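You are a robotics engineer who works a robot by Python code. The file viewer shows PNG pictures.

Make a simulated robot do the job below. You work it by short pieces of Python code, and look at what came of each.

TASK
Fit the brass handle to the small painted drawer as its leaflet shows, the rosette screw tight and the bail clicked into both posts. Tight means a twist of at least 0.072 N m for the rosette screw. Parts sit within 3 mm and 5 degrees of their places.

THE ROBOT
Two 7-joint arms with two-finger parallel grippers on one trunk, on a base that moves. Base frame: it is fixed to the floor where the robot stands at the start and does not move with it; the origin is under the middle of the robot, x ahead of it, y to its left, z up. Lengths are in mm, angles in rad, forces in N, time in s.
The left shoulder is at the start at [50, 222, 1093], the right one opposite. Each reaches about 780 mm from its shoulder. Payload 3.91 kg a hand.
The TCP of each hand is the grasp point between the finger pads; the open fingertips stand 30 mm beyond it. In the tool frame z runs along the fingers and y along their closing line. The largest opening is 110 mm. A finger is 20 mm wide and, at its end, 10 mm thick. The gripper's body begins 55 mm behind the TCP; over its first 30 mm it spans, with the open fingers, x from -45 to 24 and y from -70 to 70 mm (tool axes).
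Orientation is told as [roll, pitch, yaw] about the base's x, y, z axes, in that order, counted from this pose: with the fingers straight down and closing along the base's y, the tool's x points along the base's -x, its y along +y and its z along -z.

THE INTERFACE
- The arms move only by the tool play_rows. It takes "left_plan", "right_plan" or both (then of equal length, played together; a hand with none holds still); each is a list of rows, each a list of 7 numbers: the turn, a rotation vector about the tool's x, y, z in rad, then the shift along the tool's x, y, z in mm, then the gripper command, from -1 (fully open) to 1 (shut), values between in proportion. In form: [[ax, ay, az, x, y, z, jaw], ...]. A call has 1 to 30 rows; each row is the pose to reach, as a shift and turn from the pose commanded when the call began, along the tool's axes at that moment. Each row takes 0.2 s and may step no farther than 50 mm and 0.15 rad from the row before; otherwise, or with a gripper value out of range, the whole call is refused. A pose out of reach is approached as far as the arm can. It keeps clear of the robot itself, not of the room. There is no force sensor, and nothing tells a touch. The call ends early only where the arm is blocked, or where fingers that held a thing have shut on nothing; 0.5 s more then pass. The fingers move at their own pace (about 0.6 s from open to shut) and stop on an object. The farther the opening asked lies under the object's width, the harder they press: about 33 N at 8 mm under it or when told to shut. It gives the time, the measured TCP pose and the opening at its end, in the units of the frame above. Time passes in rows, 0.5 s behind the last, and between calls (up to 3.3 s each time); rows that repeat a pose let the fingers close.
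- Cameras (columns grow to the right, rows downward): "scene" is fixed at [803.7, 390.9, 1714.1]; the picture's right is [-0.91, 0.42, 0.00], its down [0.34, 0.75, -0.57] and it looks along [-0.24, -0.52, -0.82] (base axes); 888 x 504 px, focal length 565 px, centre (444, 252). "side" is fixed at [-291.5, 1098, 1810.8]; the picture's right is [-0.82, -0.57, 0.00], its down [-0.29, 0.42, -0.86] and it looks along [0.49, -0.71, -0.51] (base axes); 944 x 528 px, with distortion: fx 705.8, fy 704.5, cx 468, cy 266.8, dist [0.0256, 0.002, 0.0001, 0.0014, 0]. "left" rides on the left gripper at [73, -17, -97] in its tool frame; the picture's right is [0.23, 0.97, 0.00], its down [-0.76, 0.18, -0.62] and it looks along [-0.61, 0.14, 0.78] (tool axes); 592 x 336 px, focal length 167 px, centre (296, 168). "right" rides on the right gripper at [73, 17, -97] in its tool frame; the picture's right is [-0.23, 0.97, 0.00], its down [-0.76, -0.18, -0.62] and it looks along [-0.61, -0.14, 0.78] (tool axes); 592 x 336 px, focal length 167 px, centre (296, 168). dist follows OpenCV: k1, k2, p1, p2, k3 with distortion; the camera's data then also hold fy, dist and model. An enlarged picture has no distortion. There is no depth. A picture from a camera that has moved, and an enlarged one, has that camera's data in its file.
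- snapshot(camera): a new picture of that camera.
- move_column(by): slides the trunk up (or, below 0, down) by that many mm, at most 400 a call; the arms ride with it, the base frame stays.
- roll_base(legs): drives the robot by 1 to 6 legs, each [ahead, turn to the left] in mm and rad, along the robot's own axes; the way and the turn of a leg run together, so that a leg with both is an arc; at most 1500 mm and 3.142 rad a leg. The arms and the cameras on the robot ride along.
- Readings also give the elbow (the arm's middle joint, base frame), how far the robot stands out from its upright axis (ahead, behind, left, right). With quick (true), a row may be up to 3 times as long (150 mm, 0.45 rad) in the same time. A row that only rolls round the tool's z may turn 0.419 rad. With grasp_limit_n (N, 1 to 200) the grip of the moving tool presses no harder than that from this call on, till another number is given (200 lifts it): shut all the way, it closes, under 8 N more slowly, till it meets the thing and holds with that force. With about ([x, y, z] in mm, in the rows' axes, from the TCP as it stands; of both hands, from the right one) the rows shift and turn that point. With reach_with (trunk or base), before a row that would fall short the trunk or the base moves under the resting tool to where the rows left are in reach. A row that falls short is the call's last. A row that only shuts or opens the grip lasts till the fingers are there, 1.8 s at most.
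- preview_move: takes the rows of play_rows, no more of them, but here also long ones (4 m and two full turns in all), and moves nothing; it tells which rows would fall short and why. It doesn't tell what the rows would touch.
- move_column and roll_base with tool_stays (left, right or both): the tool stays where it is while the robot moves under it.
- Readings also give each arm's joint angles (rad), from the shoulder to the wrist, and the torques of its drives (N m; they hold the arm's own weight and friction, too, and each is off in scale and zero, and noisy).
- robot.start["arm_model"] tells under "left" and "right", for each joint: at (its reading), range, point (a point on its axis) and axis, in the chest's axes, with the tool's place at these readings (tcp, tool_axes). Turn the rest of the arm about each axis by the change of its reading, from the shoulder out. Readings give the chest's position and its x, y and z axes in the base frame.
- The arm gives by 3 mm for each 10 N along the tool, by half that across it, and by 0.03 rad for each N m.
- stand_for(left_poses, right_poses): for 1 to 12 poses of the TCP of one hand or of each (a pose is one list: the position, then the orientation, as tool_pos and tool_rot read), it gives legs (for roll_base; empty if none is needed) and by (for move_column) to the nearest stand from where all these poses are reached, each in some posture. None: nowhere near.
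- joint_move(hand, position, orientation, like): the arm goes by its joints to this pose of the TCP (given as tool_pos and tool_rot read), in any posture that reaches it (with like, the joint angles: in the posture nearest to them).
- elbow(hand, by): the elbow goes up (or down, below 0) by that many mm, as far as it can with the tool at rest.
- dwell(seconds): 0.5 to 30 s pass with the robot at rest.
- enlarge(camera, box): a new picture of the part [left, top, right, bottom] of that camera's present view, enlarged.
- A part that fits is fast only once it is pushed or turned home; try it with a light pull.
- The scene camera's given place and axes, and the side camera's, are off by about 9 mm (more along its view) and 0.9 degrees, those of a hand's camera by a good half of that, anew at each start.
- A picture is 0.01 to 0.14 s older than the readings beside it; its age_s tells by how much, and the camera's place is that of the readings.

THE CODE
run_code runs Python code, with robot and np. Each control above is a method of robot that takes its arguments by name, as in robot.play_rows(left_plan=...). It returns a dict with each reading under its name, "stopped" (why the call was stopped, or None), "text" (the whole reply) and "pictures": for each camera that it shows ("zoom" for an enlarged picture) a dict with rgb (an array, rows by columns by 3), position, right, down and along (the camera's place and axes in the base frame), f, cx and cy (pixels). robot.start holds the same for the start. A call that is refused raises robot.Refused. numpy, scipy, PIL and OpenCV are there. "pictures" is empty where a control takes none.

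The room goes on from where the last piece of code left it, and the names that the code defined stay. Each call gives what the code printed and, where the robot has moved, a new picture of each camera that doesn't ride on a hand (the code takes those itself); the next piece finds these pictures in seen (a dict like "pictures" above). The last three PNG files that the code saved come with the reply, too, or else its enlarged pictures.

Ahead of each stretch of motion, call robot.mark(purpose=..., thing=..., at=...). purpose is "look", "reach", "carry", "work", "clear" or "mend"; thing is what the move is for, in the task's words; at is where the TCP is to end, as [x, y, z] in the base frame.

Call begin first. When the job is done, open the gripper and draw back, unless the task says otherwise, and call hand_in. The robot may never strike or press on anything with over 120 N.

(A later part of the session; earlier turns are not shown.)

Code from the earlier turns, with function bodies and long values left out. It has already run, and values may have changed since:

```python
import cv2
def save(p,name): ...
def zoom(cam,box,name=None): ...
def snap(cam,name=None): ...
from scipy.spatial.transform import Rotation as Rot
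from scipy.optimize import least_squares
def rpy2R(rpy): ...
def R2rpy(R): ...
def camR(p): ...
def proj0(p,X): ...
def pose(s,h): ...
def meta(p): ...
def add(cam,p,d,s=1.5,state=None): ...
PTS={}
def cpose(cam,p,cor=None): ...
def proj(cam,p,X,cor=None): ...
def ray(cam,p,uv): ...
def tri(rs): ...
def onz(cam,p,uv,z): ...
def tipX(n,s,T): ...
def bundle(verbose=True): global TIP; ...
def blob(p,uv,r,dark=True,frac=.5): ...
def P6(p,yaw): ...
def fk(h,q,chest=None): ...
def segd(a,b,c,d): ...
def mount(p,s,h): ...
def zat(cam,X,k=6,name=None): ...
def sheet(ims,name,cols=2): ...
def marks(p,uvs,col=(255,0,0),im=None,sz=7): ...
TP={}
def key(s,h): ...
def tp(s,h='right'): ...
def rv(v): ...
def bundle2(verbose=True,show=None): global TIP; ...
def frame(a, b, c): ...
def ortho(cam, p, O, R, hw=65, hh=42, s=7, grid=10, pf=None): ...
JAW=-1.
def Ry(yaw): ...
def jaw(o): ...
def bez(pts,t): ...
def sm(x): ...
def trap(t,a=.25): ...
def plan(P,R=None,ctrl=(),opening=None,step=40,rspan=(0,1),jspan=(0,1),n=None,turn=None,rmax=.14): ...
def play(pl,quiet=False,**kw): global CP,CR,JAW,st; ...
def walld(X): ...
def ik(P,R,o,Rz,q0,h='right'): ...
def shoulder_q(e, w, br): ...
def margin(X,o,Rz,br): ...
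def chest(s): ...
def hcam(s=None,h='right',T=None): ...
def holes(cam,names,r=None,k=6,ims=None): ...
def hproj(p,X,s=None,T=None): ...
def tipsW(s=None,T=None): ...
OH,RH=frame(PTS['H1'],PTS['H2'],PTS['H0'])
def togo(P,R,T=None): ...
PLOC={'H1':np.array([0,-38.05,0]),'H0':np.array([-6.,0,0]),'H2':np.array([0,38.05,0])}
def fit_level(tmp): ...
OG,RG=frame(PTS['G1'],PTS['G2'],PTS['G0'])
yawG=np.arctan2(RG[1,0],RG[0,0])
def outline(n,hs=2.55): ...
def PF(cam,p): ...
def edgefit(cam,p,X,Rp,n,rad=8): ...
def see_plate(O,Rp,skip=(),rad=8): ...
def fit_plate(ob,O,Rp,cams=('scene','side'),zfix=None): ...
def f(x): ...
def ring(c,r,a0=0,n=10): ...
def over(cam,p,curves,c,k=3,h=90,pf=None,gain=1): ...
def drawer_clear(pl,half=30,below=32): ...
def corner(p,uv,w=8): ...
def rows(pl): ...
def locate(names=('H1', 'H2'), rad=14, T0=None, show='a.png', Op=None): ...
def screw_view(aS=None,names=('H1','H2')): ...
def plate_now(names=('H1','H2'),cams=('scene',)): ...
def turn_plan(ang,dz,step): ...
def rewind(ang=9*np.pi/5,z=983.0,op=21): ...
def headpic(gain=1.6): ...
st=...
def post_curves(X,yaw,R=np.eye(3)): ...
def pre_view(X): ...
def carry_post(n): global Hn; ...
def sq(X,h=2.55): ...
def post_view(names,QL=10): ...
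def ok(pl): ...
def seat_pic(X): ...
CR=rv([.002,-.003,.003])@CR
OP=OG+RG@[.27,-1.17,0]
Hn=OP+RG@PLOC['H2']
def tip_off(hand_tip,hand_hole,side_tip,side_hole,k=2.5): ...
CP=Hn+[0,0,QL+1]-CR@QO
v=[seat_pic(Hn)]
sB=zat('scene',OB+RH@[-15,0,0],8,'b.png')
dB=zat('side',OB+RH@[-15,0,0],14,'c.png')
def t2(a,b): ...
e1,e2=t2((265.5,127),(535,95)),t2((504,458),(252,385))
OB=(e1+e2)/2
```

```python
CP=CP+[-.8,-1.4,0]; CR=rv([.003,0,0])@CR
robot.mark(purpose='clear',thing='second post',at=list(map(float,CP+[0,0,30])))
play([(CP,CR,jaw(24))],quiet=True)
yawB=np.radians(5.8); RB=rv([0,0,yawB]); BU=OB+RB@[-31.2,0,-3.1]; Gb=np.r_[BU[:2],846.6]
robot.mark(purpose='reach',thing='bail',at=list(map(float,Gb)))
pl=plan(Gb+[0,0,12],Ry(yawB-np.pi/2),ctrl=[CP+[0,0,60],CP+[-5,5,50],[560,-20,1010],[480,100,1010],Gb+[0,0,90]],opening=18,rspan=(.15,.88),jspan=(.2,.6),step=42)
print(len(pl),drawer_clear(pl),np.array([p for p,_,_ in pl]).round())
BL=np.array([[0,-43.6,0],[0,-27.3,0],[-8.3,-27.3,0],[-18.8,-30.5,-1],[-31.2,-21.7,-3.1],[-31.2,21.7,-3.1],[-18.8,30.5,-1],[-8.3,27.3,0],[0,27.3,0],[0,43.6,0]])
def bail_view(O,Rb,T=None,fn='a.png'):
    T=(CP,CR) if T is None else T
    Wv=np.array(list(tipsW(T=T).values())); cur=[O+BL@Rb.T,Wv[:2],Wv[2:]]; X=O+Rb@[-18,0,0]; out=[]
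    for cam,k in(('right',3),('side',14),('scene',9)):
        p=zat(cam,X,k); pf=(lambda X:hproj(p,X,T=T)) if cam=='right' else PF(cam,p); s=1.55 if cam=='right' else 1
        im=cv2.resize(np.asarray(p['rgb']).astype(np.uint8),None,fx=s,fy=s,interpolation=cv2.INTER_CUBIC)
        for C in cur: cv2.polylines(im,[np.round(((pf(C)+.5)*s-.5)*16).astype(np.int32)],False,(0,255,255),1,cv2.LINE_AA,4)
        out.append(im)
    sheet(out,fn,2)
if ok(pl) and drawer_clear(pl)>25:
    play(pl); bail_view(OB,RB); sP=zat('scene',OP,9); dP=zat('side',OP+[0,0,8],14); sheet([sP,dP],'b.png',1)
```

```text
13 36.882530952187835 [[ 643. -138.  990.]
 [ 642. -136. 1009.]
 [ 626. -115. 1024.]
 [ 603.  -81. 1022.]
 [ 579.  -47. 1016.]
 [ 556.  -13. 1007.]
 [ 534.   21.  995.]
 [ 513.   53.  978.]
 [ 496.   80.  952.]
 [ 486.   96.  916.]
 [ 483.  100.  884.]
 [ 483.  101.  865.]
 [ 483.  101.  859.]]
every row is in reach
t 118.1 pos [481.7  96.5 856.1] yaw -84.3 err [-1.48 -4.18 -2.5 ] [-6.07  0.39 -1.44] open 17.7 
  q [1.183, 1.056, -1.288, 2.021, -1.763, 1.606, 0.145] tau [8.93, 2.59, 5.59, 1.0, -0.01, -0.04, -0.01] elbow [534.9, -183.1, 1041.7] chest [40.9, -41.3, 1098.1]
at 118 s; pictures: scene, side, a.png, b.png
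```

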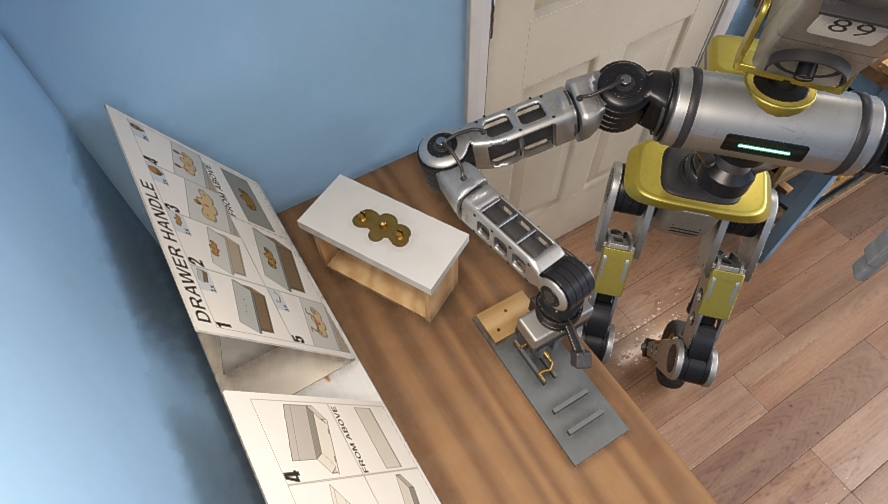

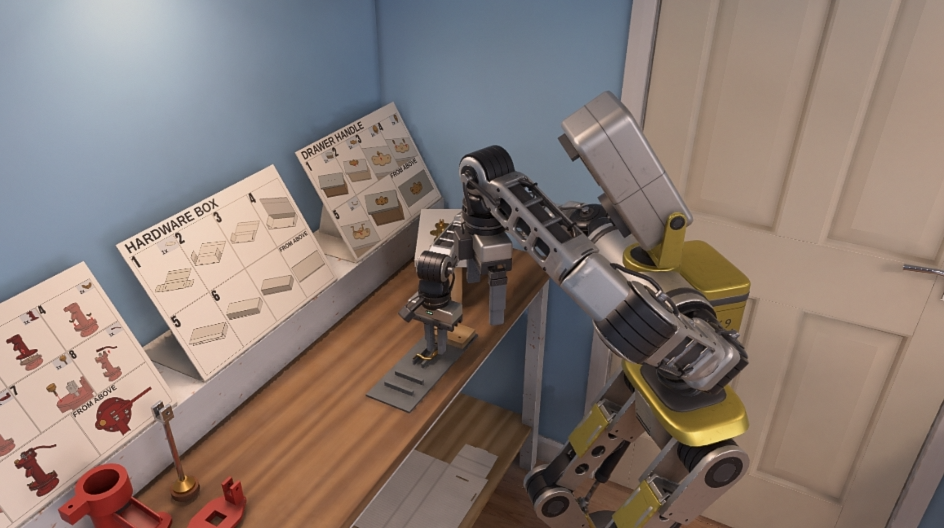

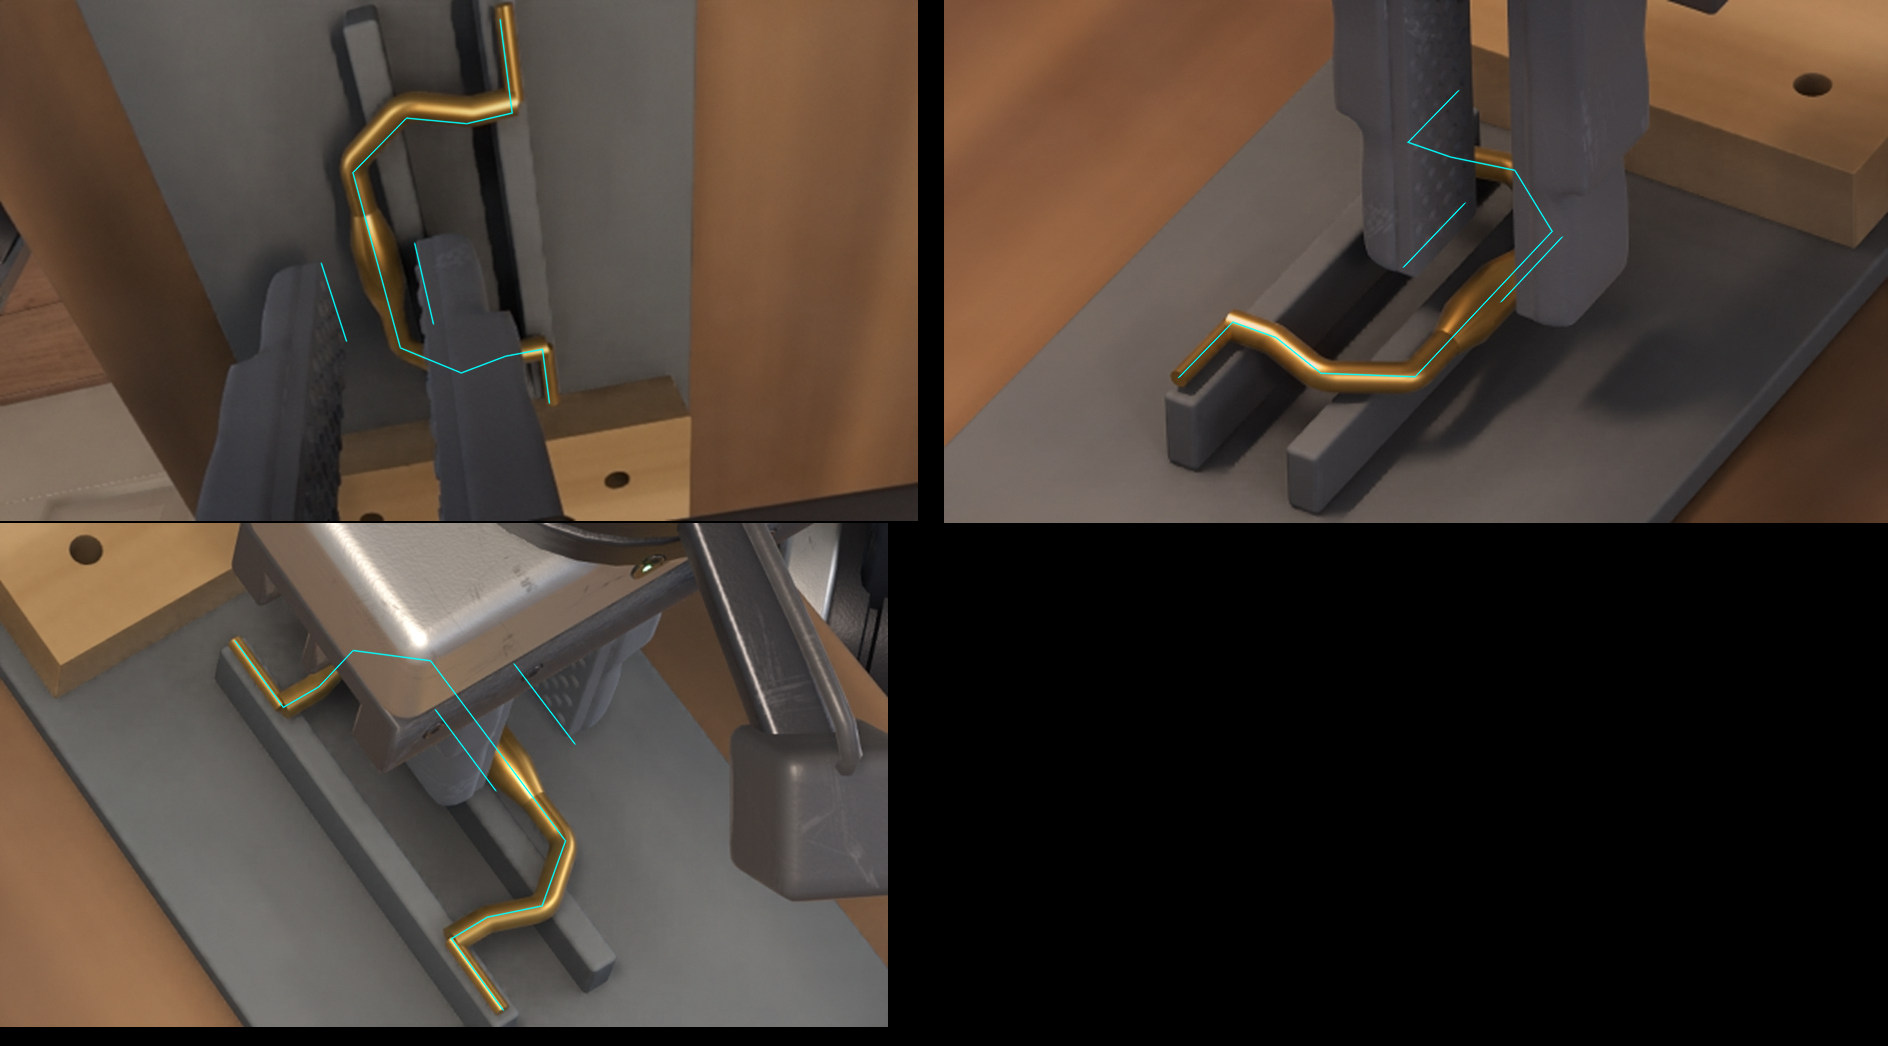

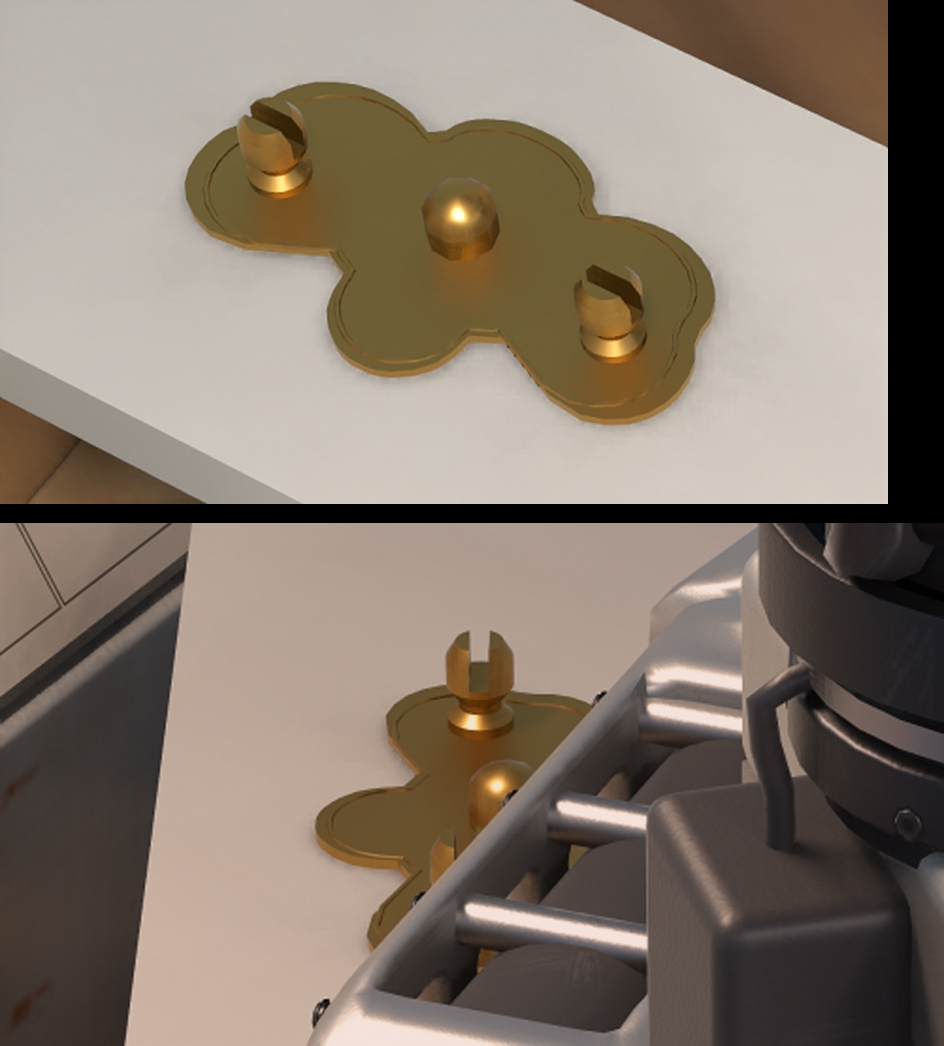

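```python
def fit_tool(hobs,sobs=()):
    Pr,Rr=pose(st,'right')
    def f(x):
        T=(Pr+x[:3],rv(x[3:])@Rr)
        return np.concatenate([(hproj(p,X,T=T)[0]-c)/1. for p,X,c in hobs]+[(proj(cam,p,T[0]+T[1]@np.array(Xt))[0]-c)/2 for cam,p,Xt,c in sobs]+[x[:3]/.9,x[3:]/.0015])
    s=least_squares(f,np.zeros(6)); T=(Pr+s.x[:3],rv(s.x[3:])@Rr); TP[key(st,'right')]=T; print('tool by sight',T[0],T[0]-CP,'res',s.fun); return T
p=zat('right',OB+RB@[-18,0,0],3); q=zat('side',OB+RB@[-18,0,0],14)
T=fit_tool([(p,OB+RB@BL[i],(np.array(c)+.5)/1.55-.5) for i,c in((9,(504,7)),(8,(515,102)),(1,(547,348)),(0,(553,401)))],[('side',q,[9.7,9.4,30.2],(1417-944,274)),('side',q,[-9.7,9.4,30.2],(1477-944,209))])
CP=T[0].copy(); CR=rv([-.004,0,-.001])@CR
Rt=Ry(yawB-np.pi/2); play(plan(Gb+[0,0,-.3],Rt,n=3))
bail_view(OB,RB)
```

```text
tool by sight [482.75  98.09 855.57] [-0.42 -2.59 -3.03] res [ 0.04 -1.07  0.79  0.61 -0.31 -1.22  0.25  0.08 -0.98  0.23 -0.17  0.31  1.17  1.77 -0.59  0.16 -0.01  0.05]
t 119.0 pos [482.6 101.7 847.4] yaw -84.2 err [-0.58  1.02  1.1 ] [ 2.59 -5.77 -0.44] open 17.7 
  q [1.168, 1.045, -1.295, 2.009, -1.787, 1.583, 0.145] tau [7.73, 2.15, 4.57, 1.14, -0.22, -0.13, 0.01] elbow [532.4, -183.5, 1037.8] chest [40.4, -41.5, 1098.2]
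at 119 s; pictures: scene, side, a.png
```

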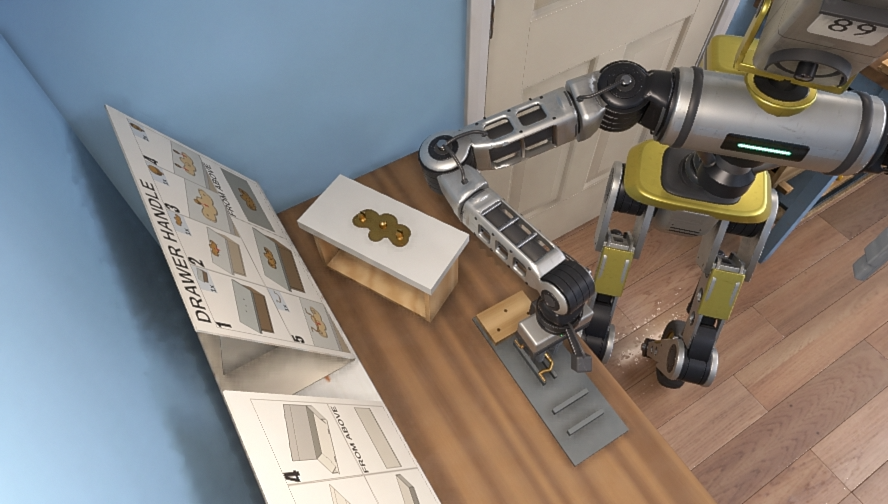

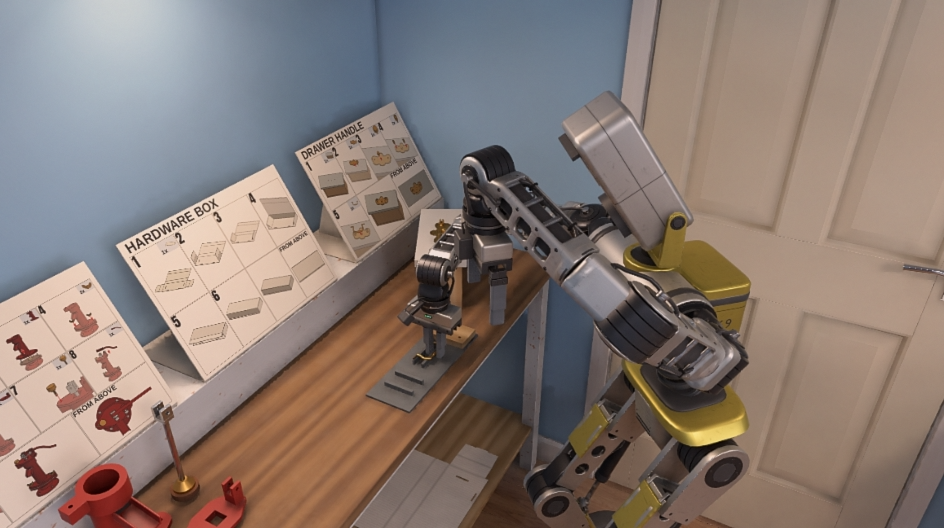

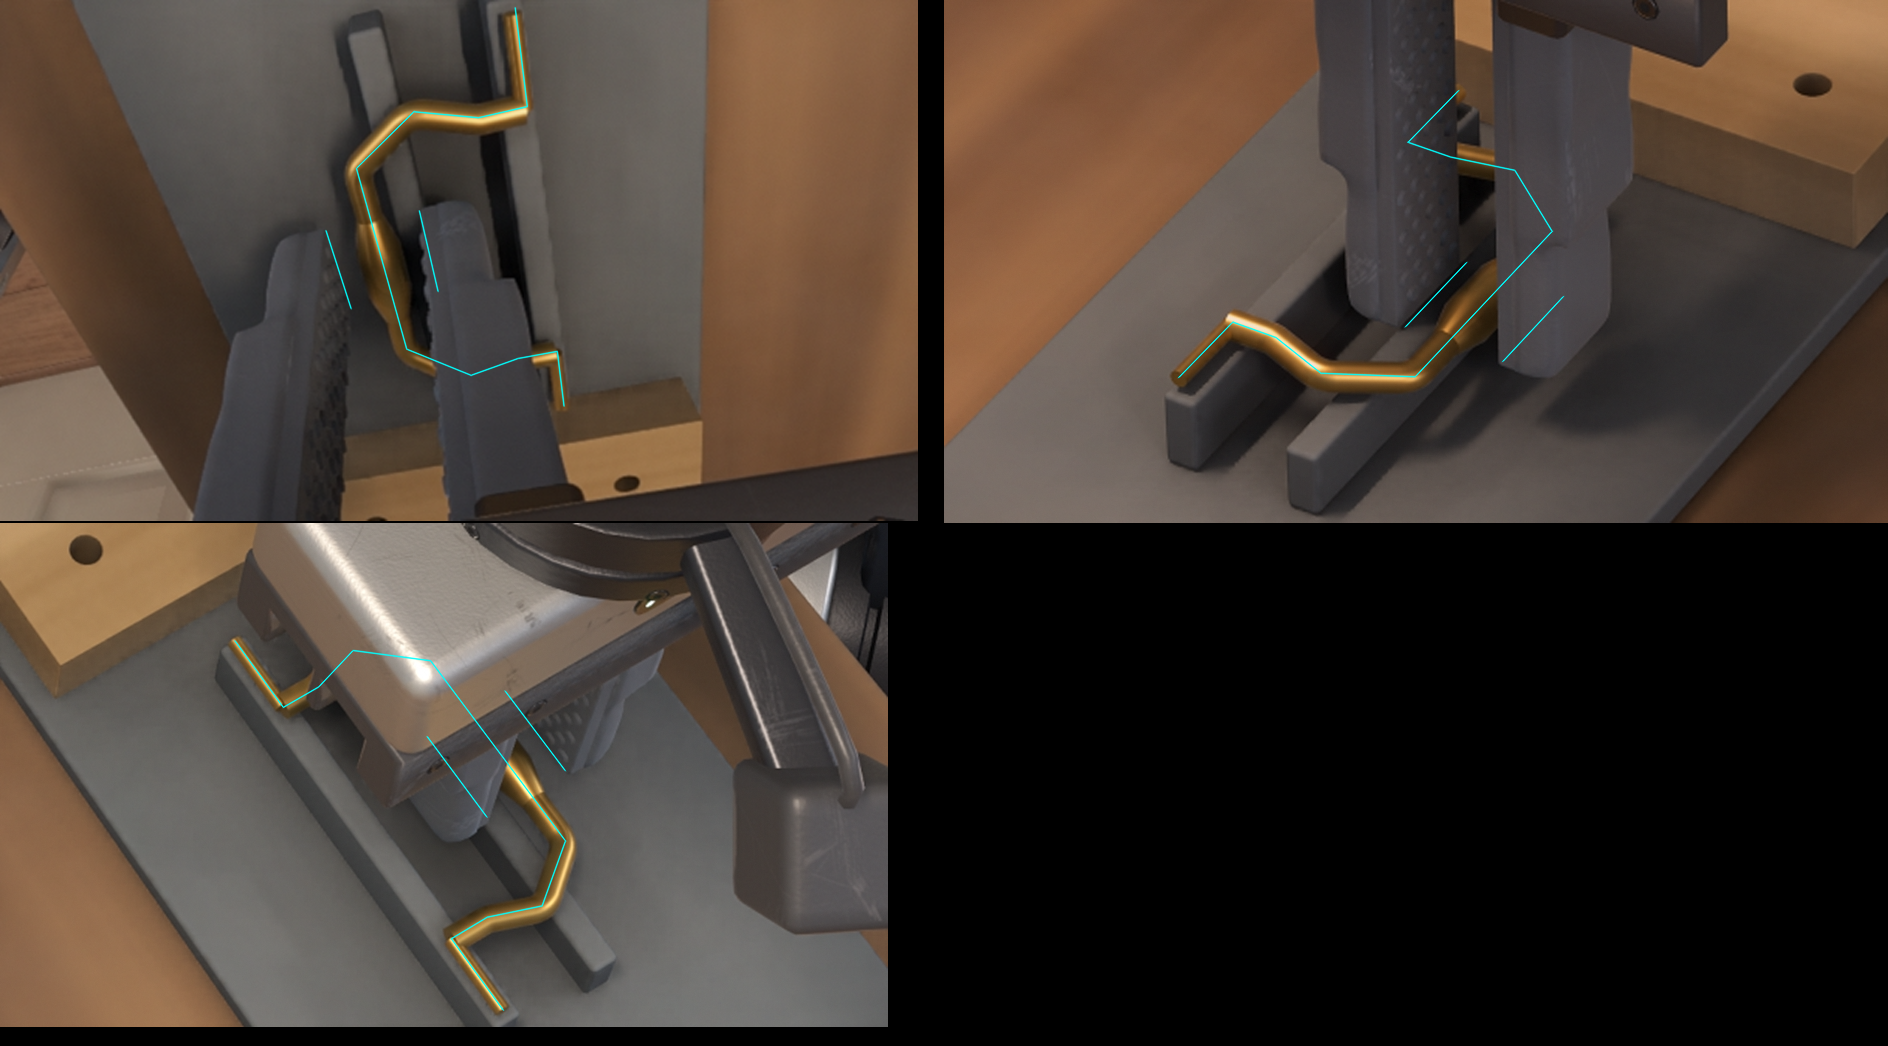

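```python
play([(CP,CR,1.)],grasp_limit_n=25)
bail_view(OB,RB); sheet([zat('right',BU),zat('side',BU,24)],'b.png',1)
```

```text
t 119.9 pos [484.1 100.5 848.1] yaw -84.3 err [ 0.92 -0.18  1.8 ] [ 0.1  -0.99 -1.43] open 8.0 
  q [1.197, 1.047, -1.323, 2.004, -1.77, 1.574, 0.141] tau [7.74, 1.33, 4.26, 0.89, -0.14, -0.19, 0.05] elbow [533.6, -180.4, 1039.1] chest [40.8, -42.2, 1095.8]
at 120 s; pictures: scene, side, a.png, b.png
```

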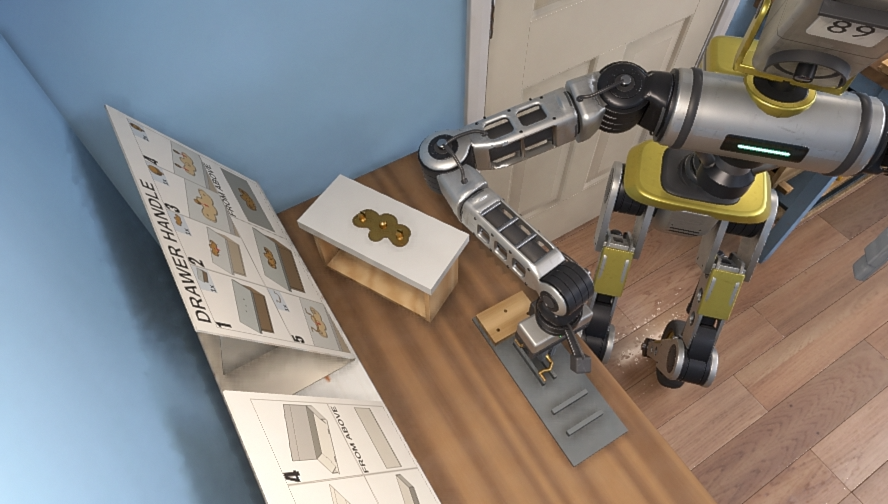

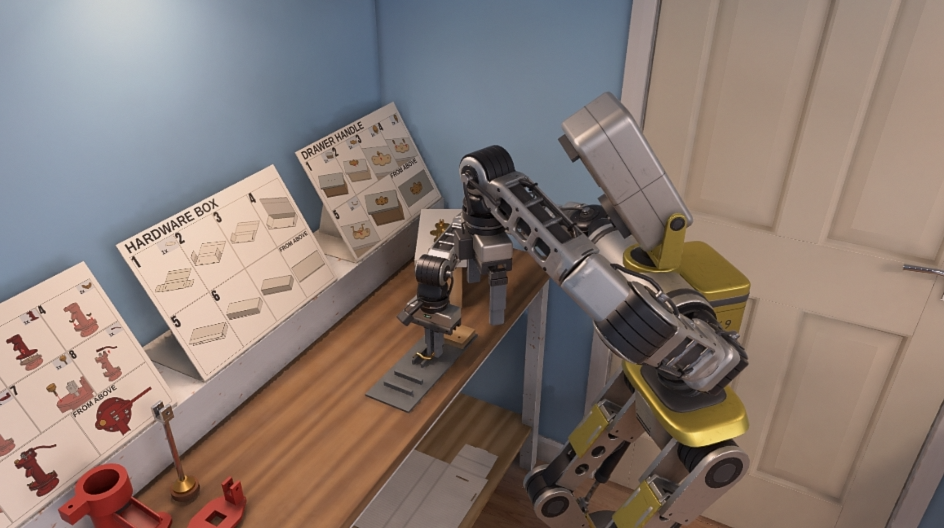

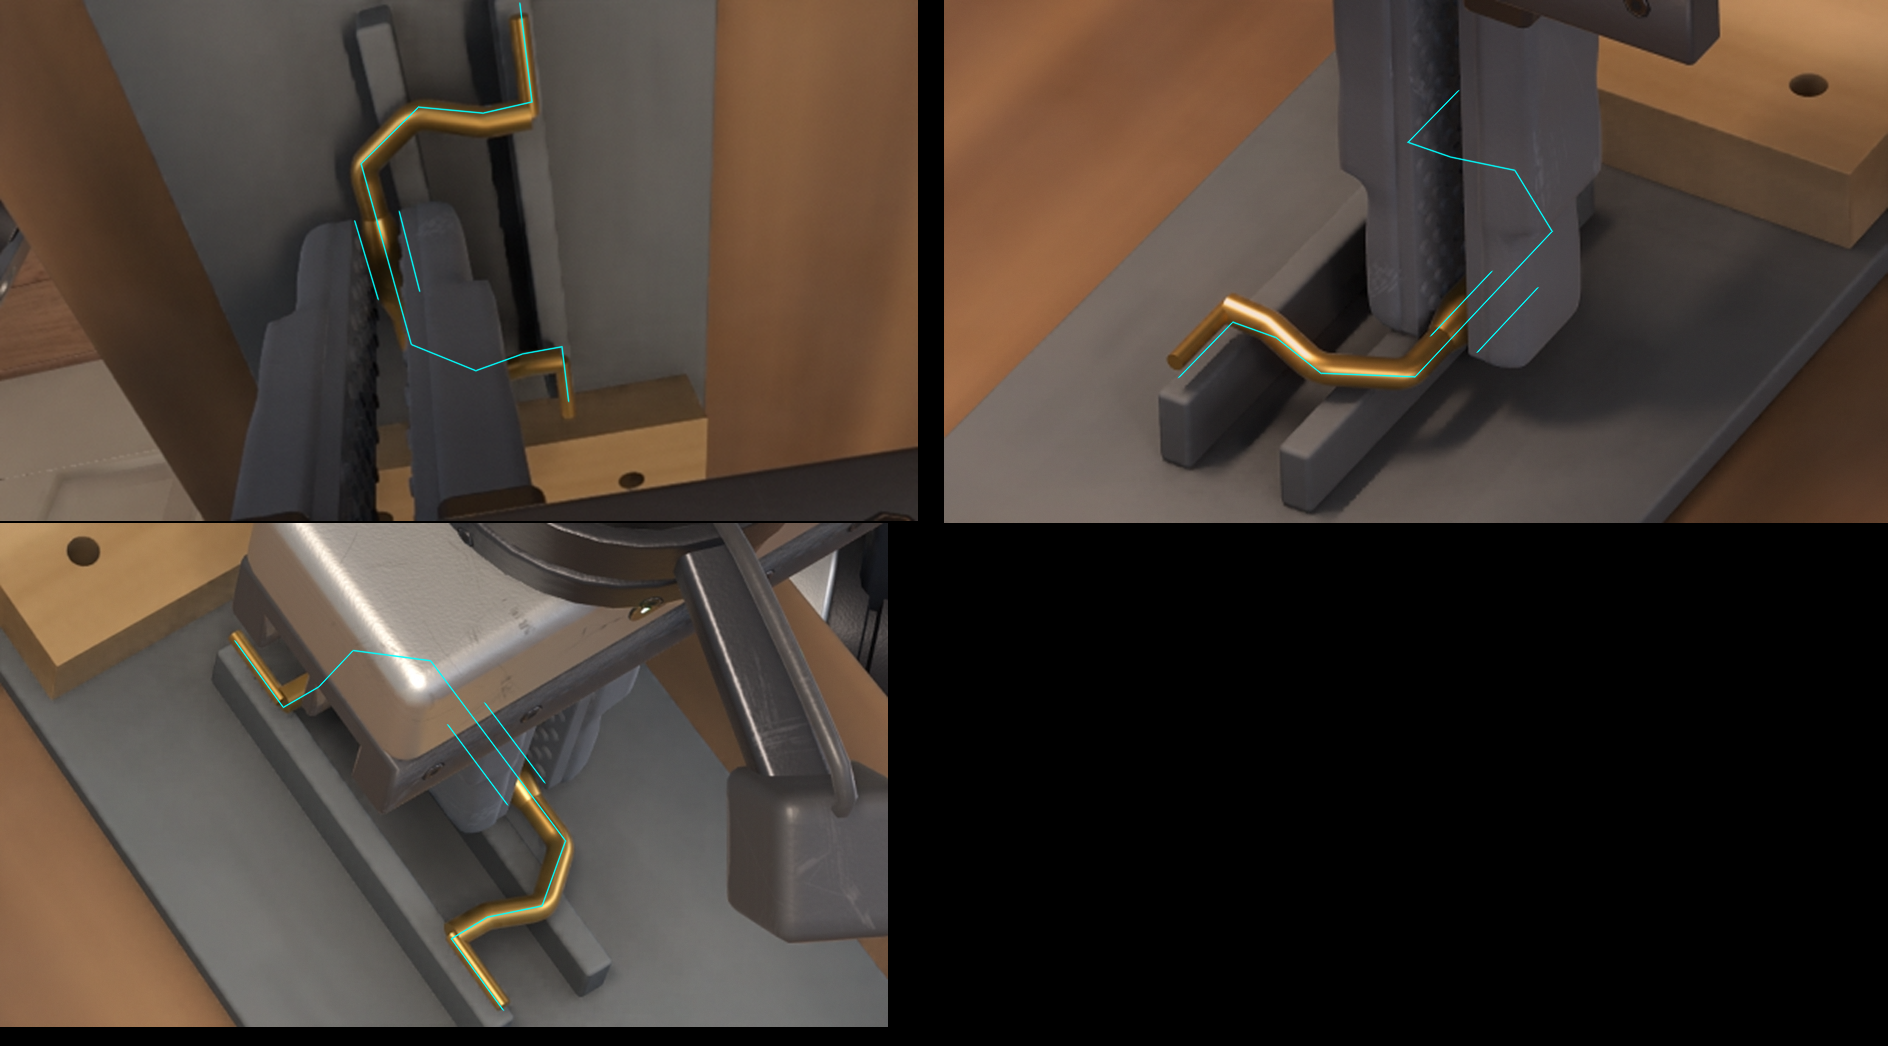

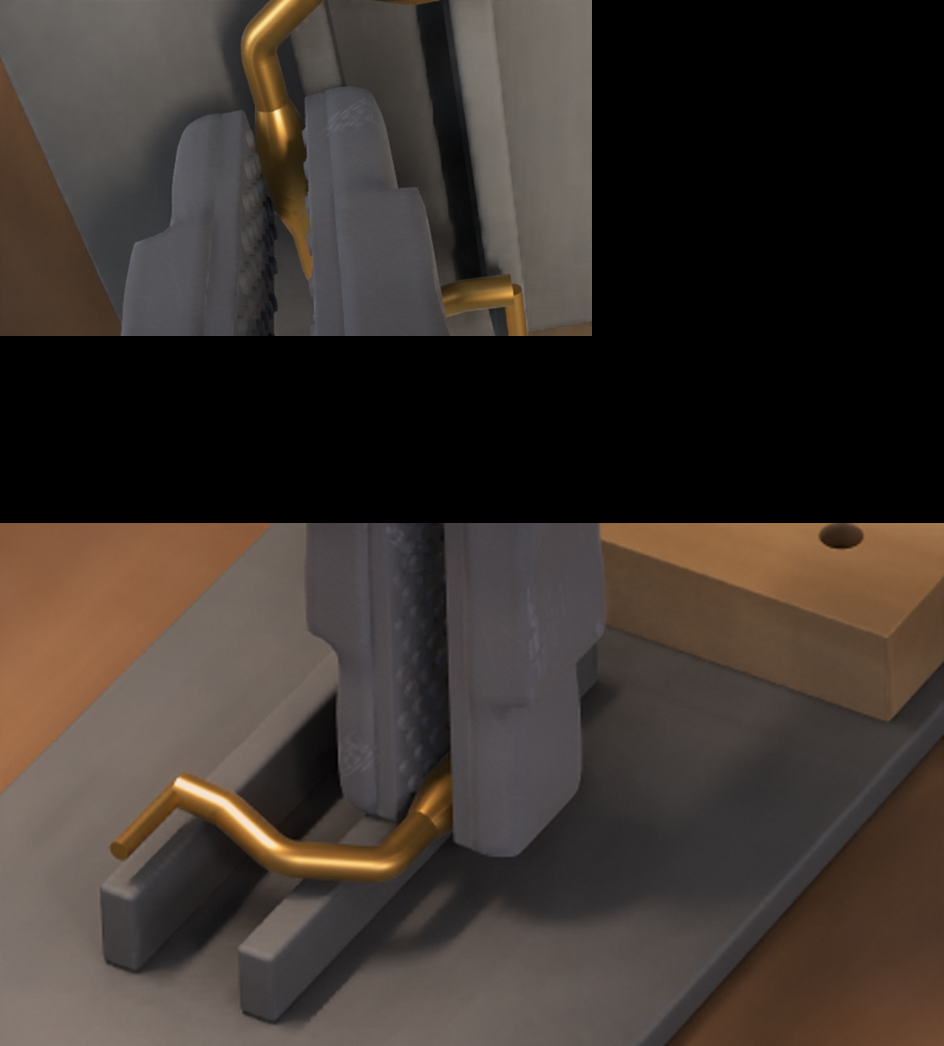

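```python
robot.mark(purpose='carry',thing='bail',at=list(map(float,OP+RG@[-31,0,38])))
def inhand():
    T=(CP,CR); X=CP+CR@[0,13,28]; return zoom('right',[230,92,427,204])
i0=inhand()
play(plan(CP+[0,0,14],n=3))
i1=inhand(); sheet([i0,i1,(np.asarray(i0['rgb'])*.5+np.asarray(i1['rgb'])*.5)],'b.png',3)
bail_view(OB+[.6,0,16],RB@rv([0,-.087,0]))
```

```text
t 120.9 pos [483.5 102.5 861.9] yaw -84.3 err [0.32 1.82 1.6 ] [-0.   -0.   -1.43] open 7.7 
  q [1.222, 1.051, -1.306, 2.014, -1.74, 1.606, 0.145] tau [9.61, 1.45, 5.57, 0.71, 0.02, 0.04, -0.05] elbow [540.5, -184.8, 1047.8] chest [41.1, -42.0, 1095.8]
at 121 s; pictures: scene, side, b.png, a.png
```

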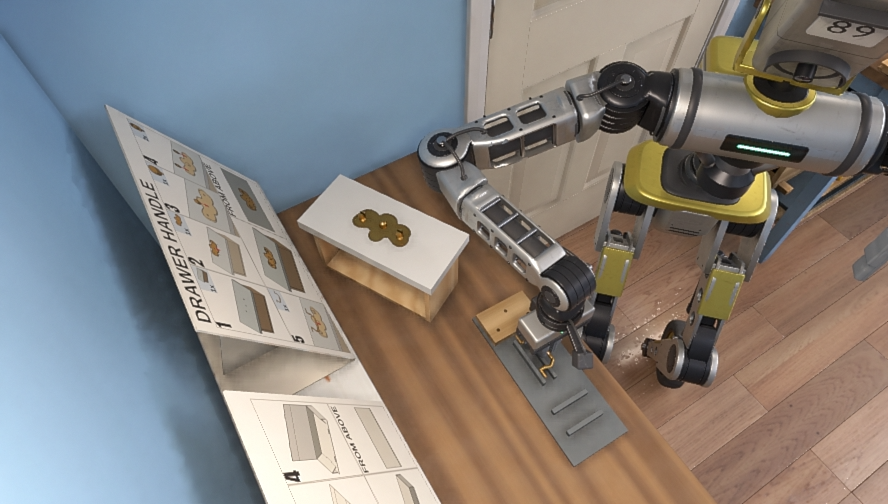

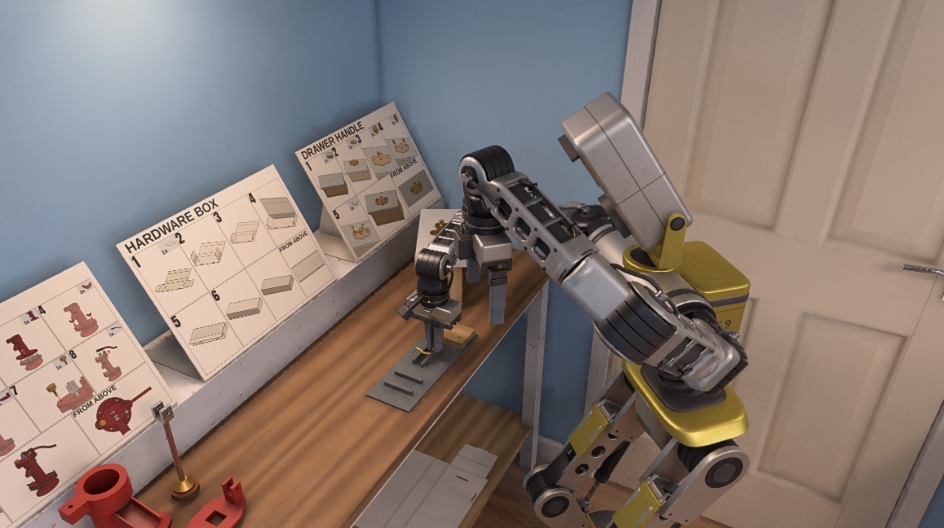

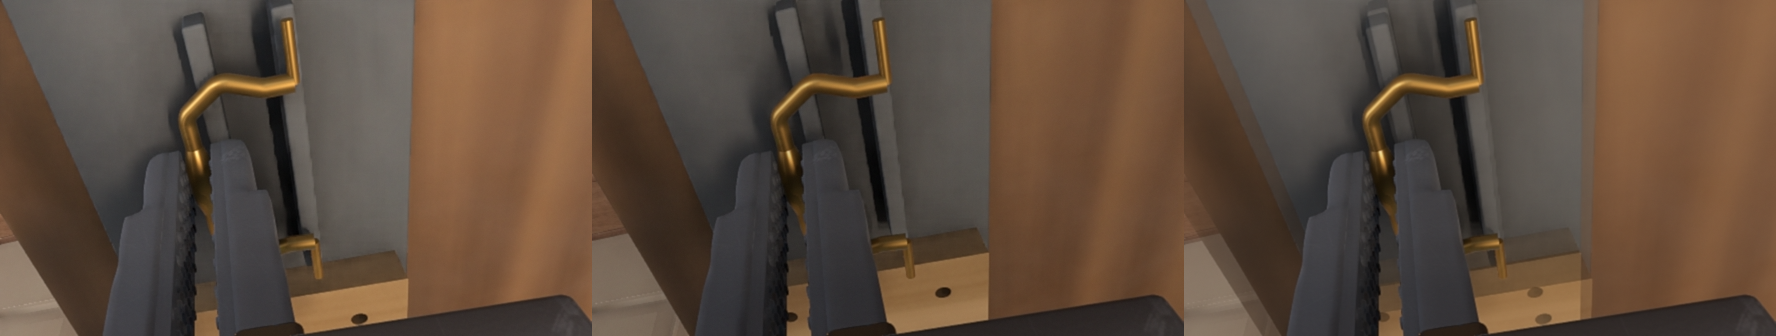

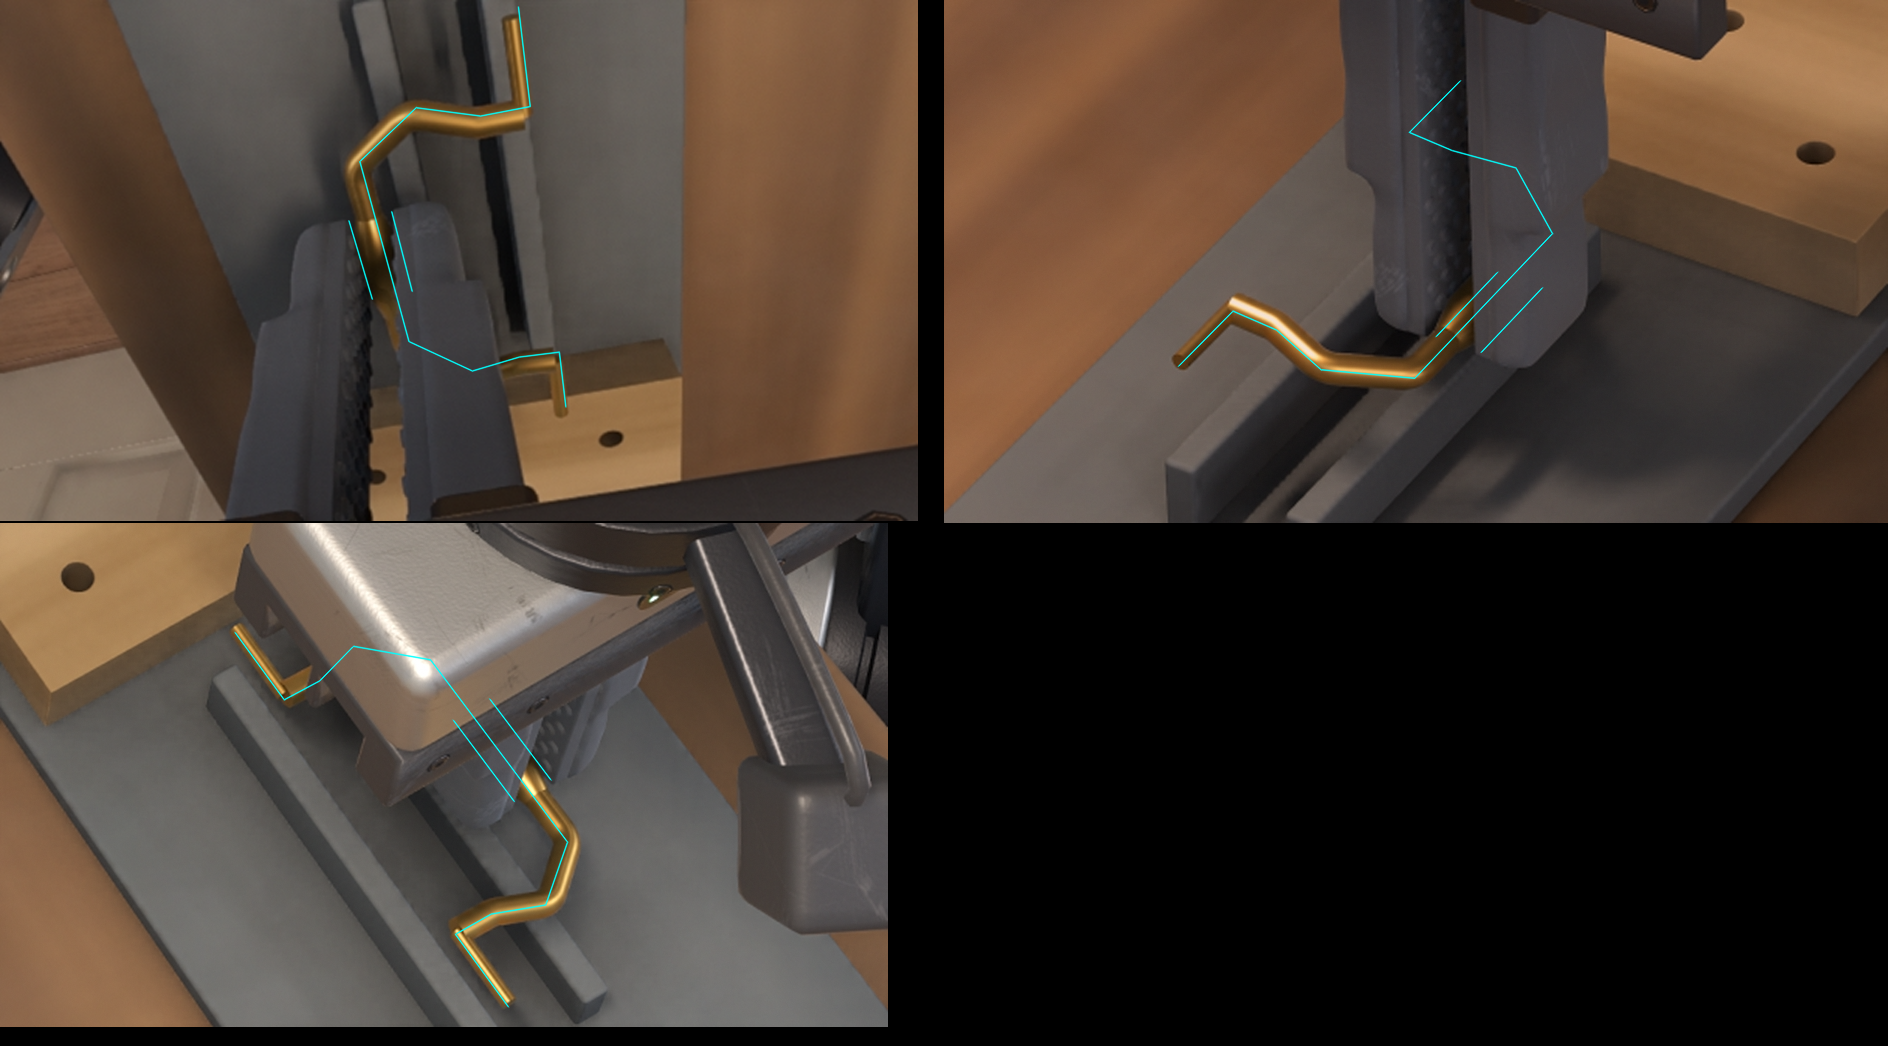

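```python
def fit_bail(O,Rb,pts,Xv,prior=None):
    # pts: {cam:{index:(u,v) on the sheet}}; fits the bail and the tool together
    pics={c:zat(c,Xv,k) for c,k in(('right',3),('side',14),('scene',9))}; Pr,Rr=pose(st,'right')
    def px(c,uv): uv=np.array(uv,float); return (uv+.5)/1.55-.5 if c=='right' else uv-([944,0] if c=='side' else [0,523])
    def f(x):
        T=(Pr+x[6:9],rv(x[9:])@Rr); r=[]; R_=rv(x[3:6])@Rb
        for c,d in pts.items():
            for i,uv in d.items():
                X=x[:3]+R_@BL[i]; r.append(((hproj(pics[c],X,T=T) if c=='right' else proj(c,pics[c],X))[0]-px(c,uv))/((1 if i in(0,9) else 2)*(.7 if c=='right' else 1)))
        return np.concatenate(r+[x[6:9]/.9,x[9:]/.0015])
    s=least_squares(f,np.r_[O,np.zeros(9)]); x=s.x; print('res',s.fun); T=(Pr+x[6:9],rv(x[9:])@Rr)
    return x[:3],rv(x[3:6])@Rb,T
Ov=OB+[.6,0,16]; Rv=RB@rv([0,-.087,0])
O3,R3,T=fit_bail(Ov,Rv,{'side':{9:(1180,361),8:(1234,305),6:(1323,365),5:(1417,375)},'scene':{0:(237,627),9:(510,1001),5:(570,840)},'right':{9:(511,18),8:(522,117),0:(562,413),1:(556,361),5:(354,168)}},Ov+Rv@[-18,0,0])
BO,BR=T[1].T@(O3-T[0]),T[1].T@R3; print(O3,np.degrees(Rot.from_matrix(RB.T@R3).as_rotvec()),'tool',T[0]-CP,'in tool',BO,BO+BR@[-31.2,0,-3.1])
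# posts as they stand
sheet([over('scene',sP,post_curves(OP+RG@PLOC[n],yawG),OP+RG@PLOC[n]+[0,0,9],4,70) for n in('H1','H2')],'a.png')
```

```text
res [ 0.6  -0.49  0.48 -0.01 -0.05  0.19 -0.34 -0.14 -0.26 -0.18  0.66  1.32 -0.74 -0.58 -0.06  0.09  0.69 -0.31 -0.43  0.34 -0.66 -0.97  0.83  0.37
  0.3  -0.33 -0.49  0.02  0.02 -0.25]
[514.4  103.7  838.43] [-0.26 -6.19  0.06] tool [0.59 1.52 1.16] in tool [-1.55 30.63 23.03] [-1.65 -0.05 29.48]
at 121 s; pictures: a.png
```

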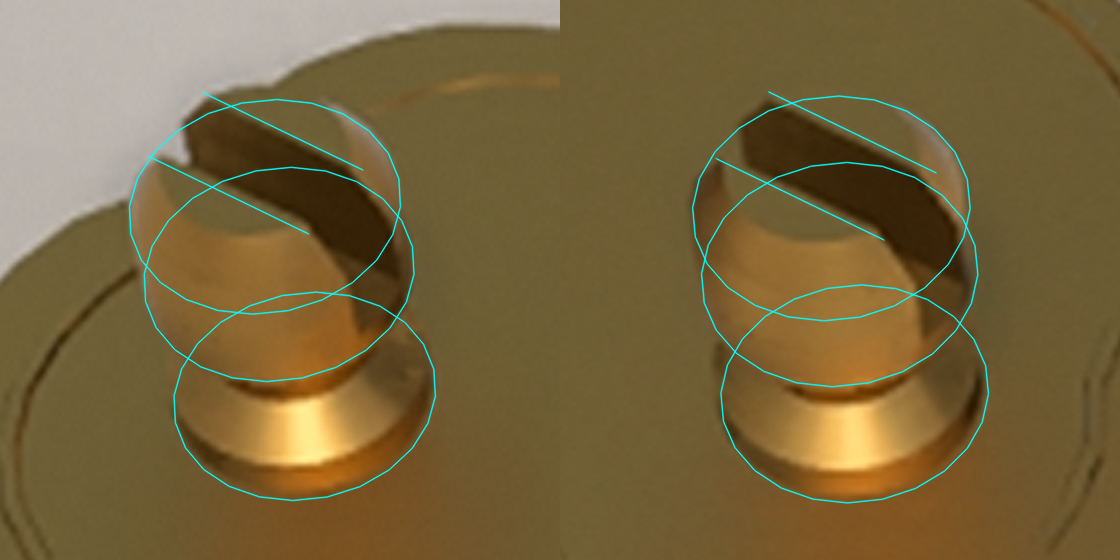

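```python
CP=CP+[.4,1.0,.8]
Rt=RG@BR.T; Pt=OP+[0,0,23.5]-Rt@BO; print(Pt,R2rpy(Rt))
pl=plan(Pt,Rt,ctrl=[CP+[0,0,110],CP+[10,-20,160],[580,-80,1020],Pt+[-8,12,45]],rspan=(.15,.95),step=32)
print(len(pl),np.array([p for p,_,_ in pl]).round())
def bail_clear(pl):
    m=1e9; c=RG.T@((PTS['dA']+PTS['dC'])/2-OP); m2=1e9
    for P,R,j in pl:
        for X in list(P+(BO+BL@BR.T)@R.T)+[P+R@[0,0,34]]:
            q=RG.T@(X-OP); m=min(m,np.linalg.norm(np.maximum(np.r_[np.abs(q[:2]-c[:2])-[63,136],q[2]],0))-2.5)
            for cx,cy,h in((0,38,18),(0,-38,18),(-6,0,12)): m2=min(m2,np.hypot(max(0,np.hypot(q[0]-cx,q[1]-cy)-7),max(0,q[2]-h))-2.5)
    return m,m2
print(bail_clear(pl[:-3]))
if ok(pl) and min(bail_clear(pl[:-3]))>12:
    play(pl); Ov=OP+[0,0,23.5]; bail_view(Ov,RG); i2=inhand(); sheet([i1,i2],'b.png')
```

```text
[ 640.79 -184.71  998.86] [-0.11  0.   -0.97]
18 [[ 484.  102.  865.]
 [ 484.  102.  875.]
 [ 484.  101.  893.]
 [ 486.   97.  917.]
 [ 491.   88.  946.]
 [ 500.   70.  970.]
 [ 513.   47.  988.]
 [ 527.   21. 1000.]
 [ 541.   -6. 1009.]
 [ 556.  -33. 1015.]
 [ 571.  -61. 1020.]
 [ 586.  -89. 1023.]
 [ 602. -116. 1024.]
 [ 617. -143. 1022.]
 [ 629. -164. 1018.]
 [ 637. -178. 1010.]
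 [ 640. -184. 1002.]
 [ 641. -185.  999.]]
(np.float64(32.6249011121962), np.float64(22.913836871715922))
every row is in reach
t 125.0 pos [ 641.1 -184.2  998.2] yaw -55.6 err [ 0.31  0.51 -0.66] [-1.77 -1.4  -1.61] open 7.7 
  q [1.333, 1.758, -1.084, 1.658, -1.478, 1.925, -1.361] tau [3.28, 3.27, 5.61, -0.06, 0.05, 0.0, -0.03] elbow [449.4, -361.9, 1114.4] chest [41.1, -42.0, 1095.9]
at 125 s; pictures: scene, side, a.png, b.png
```

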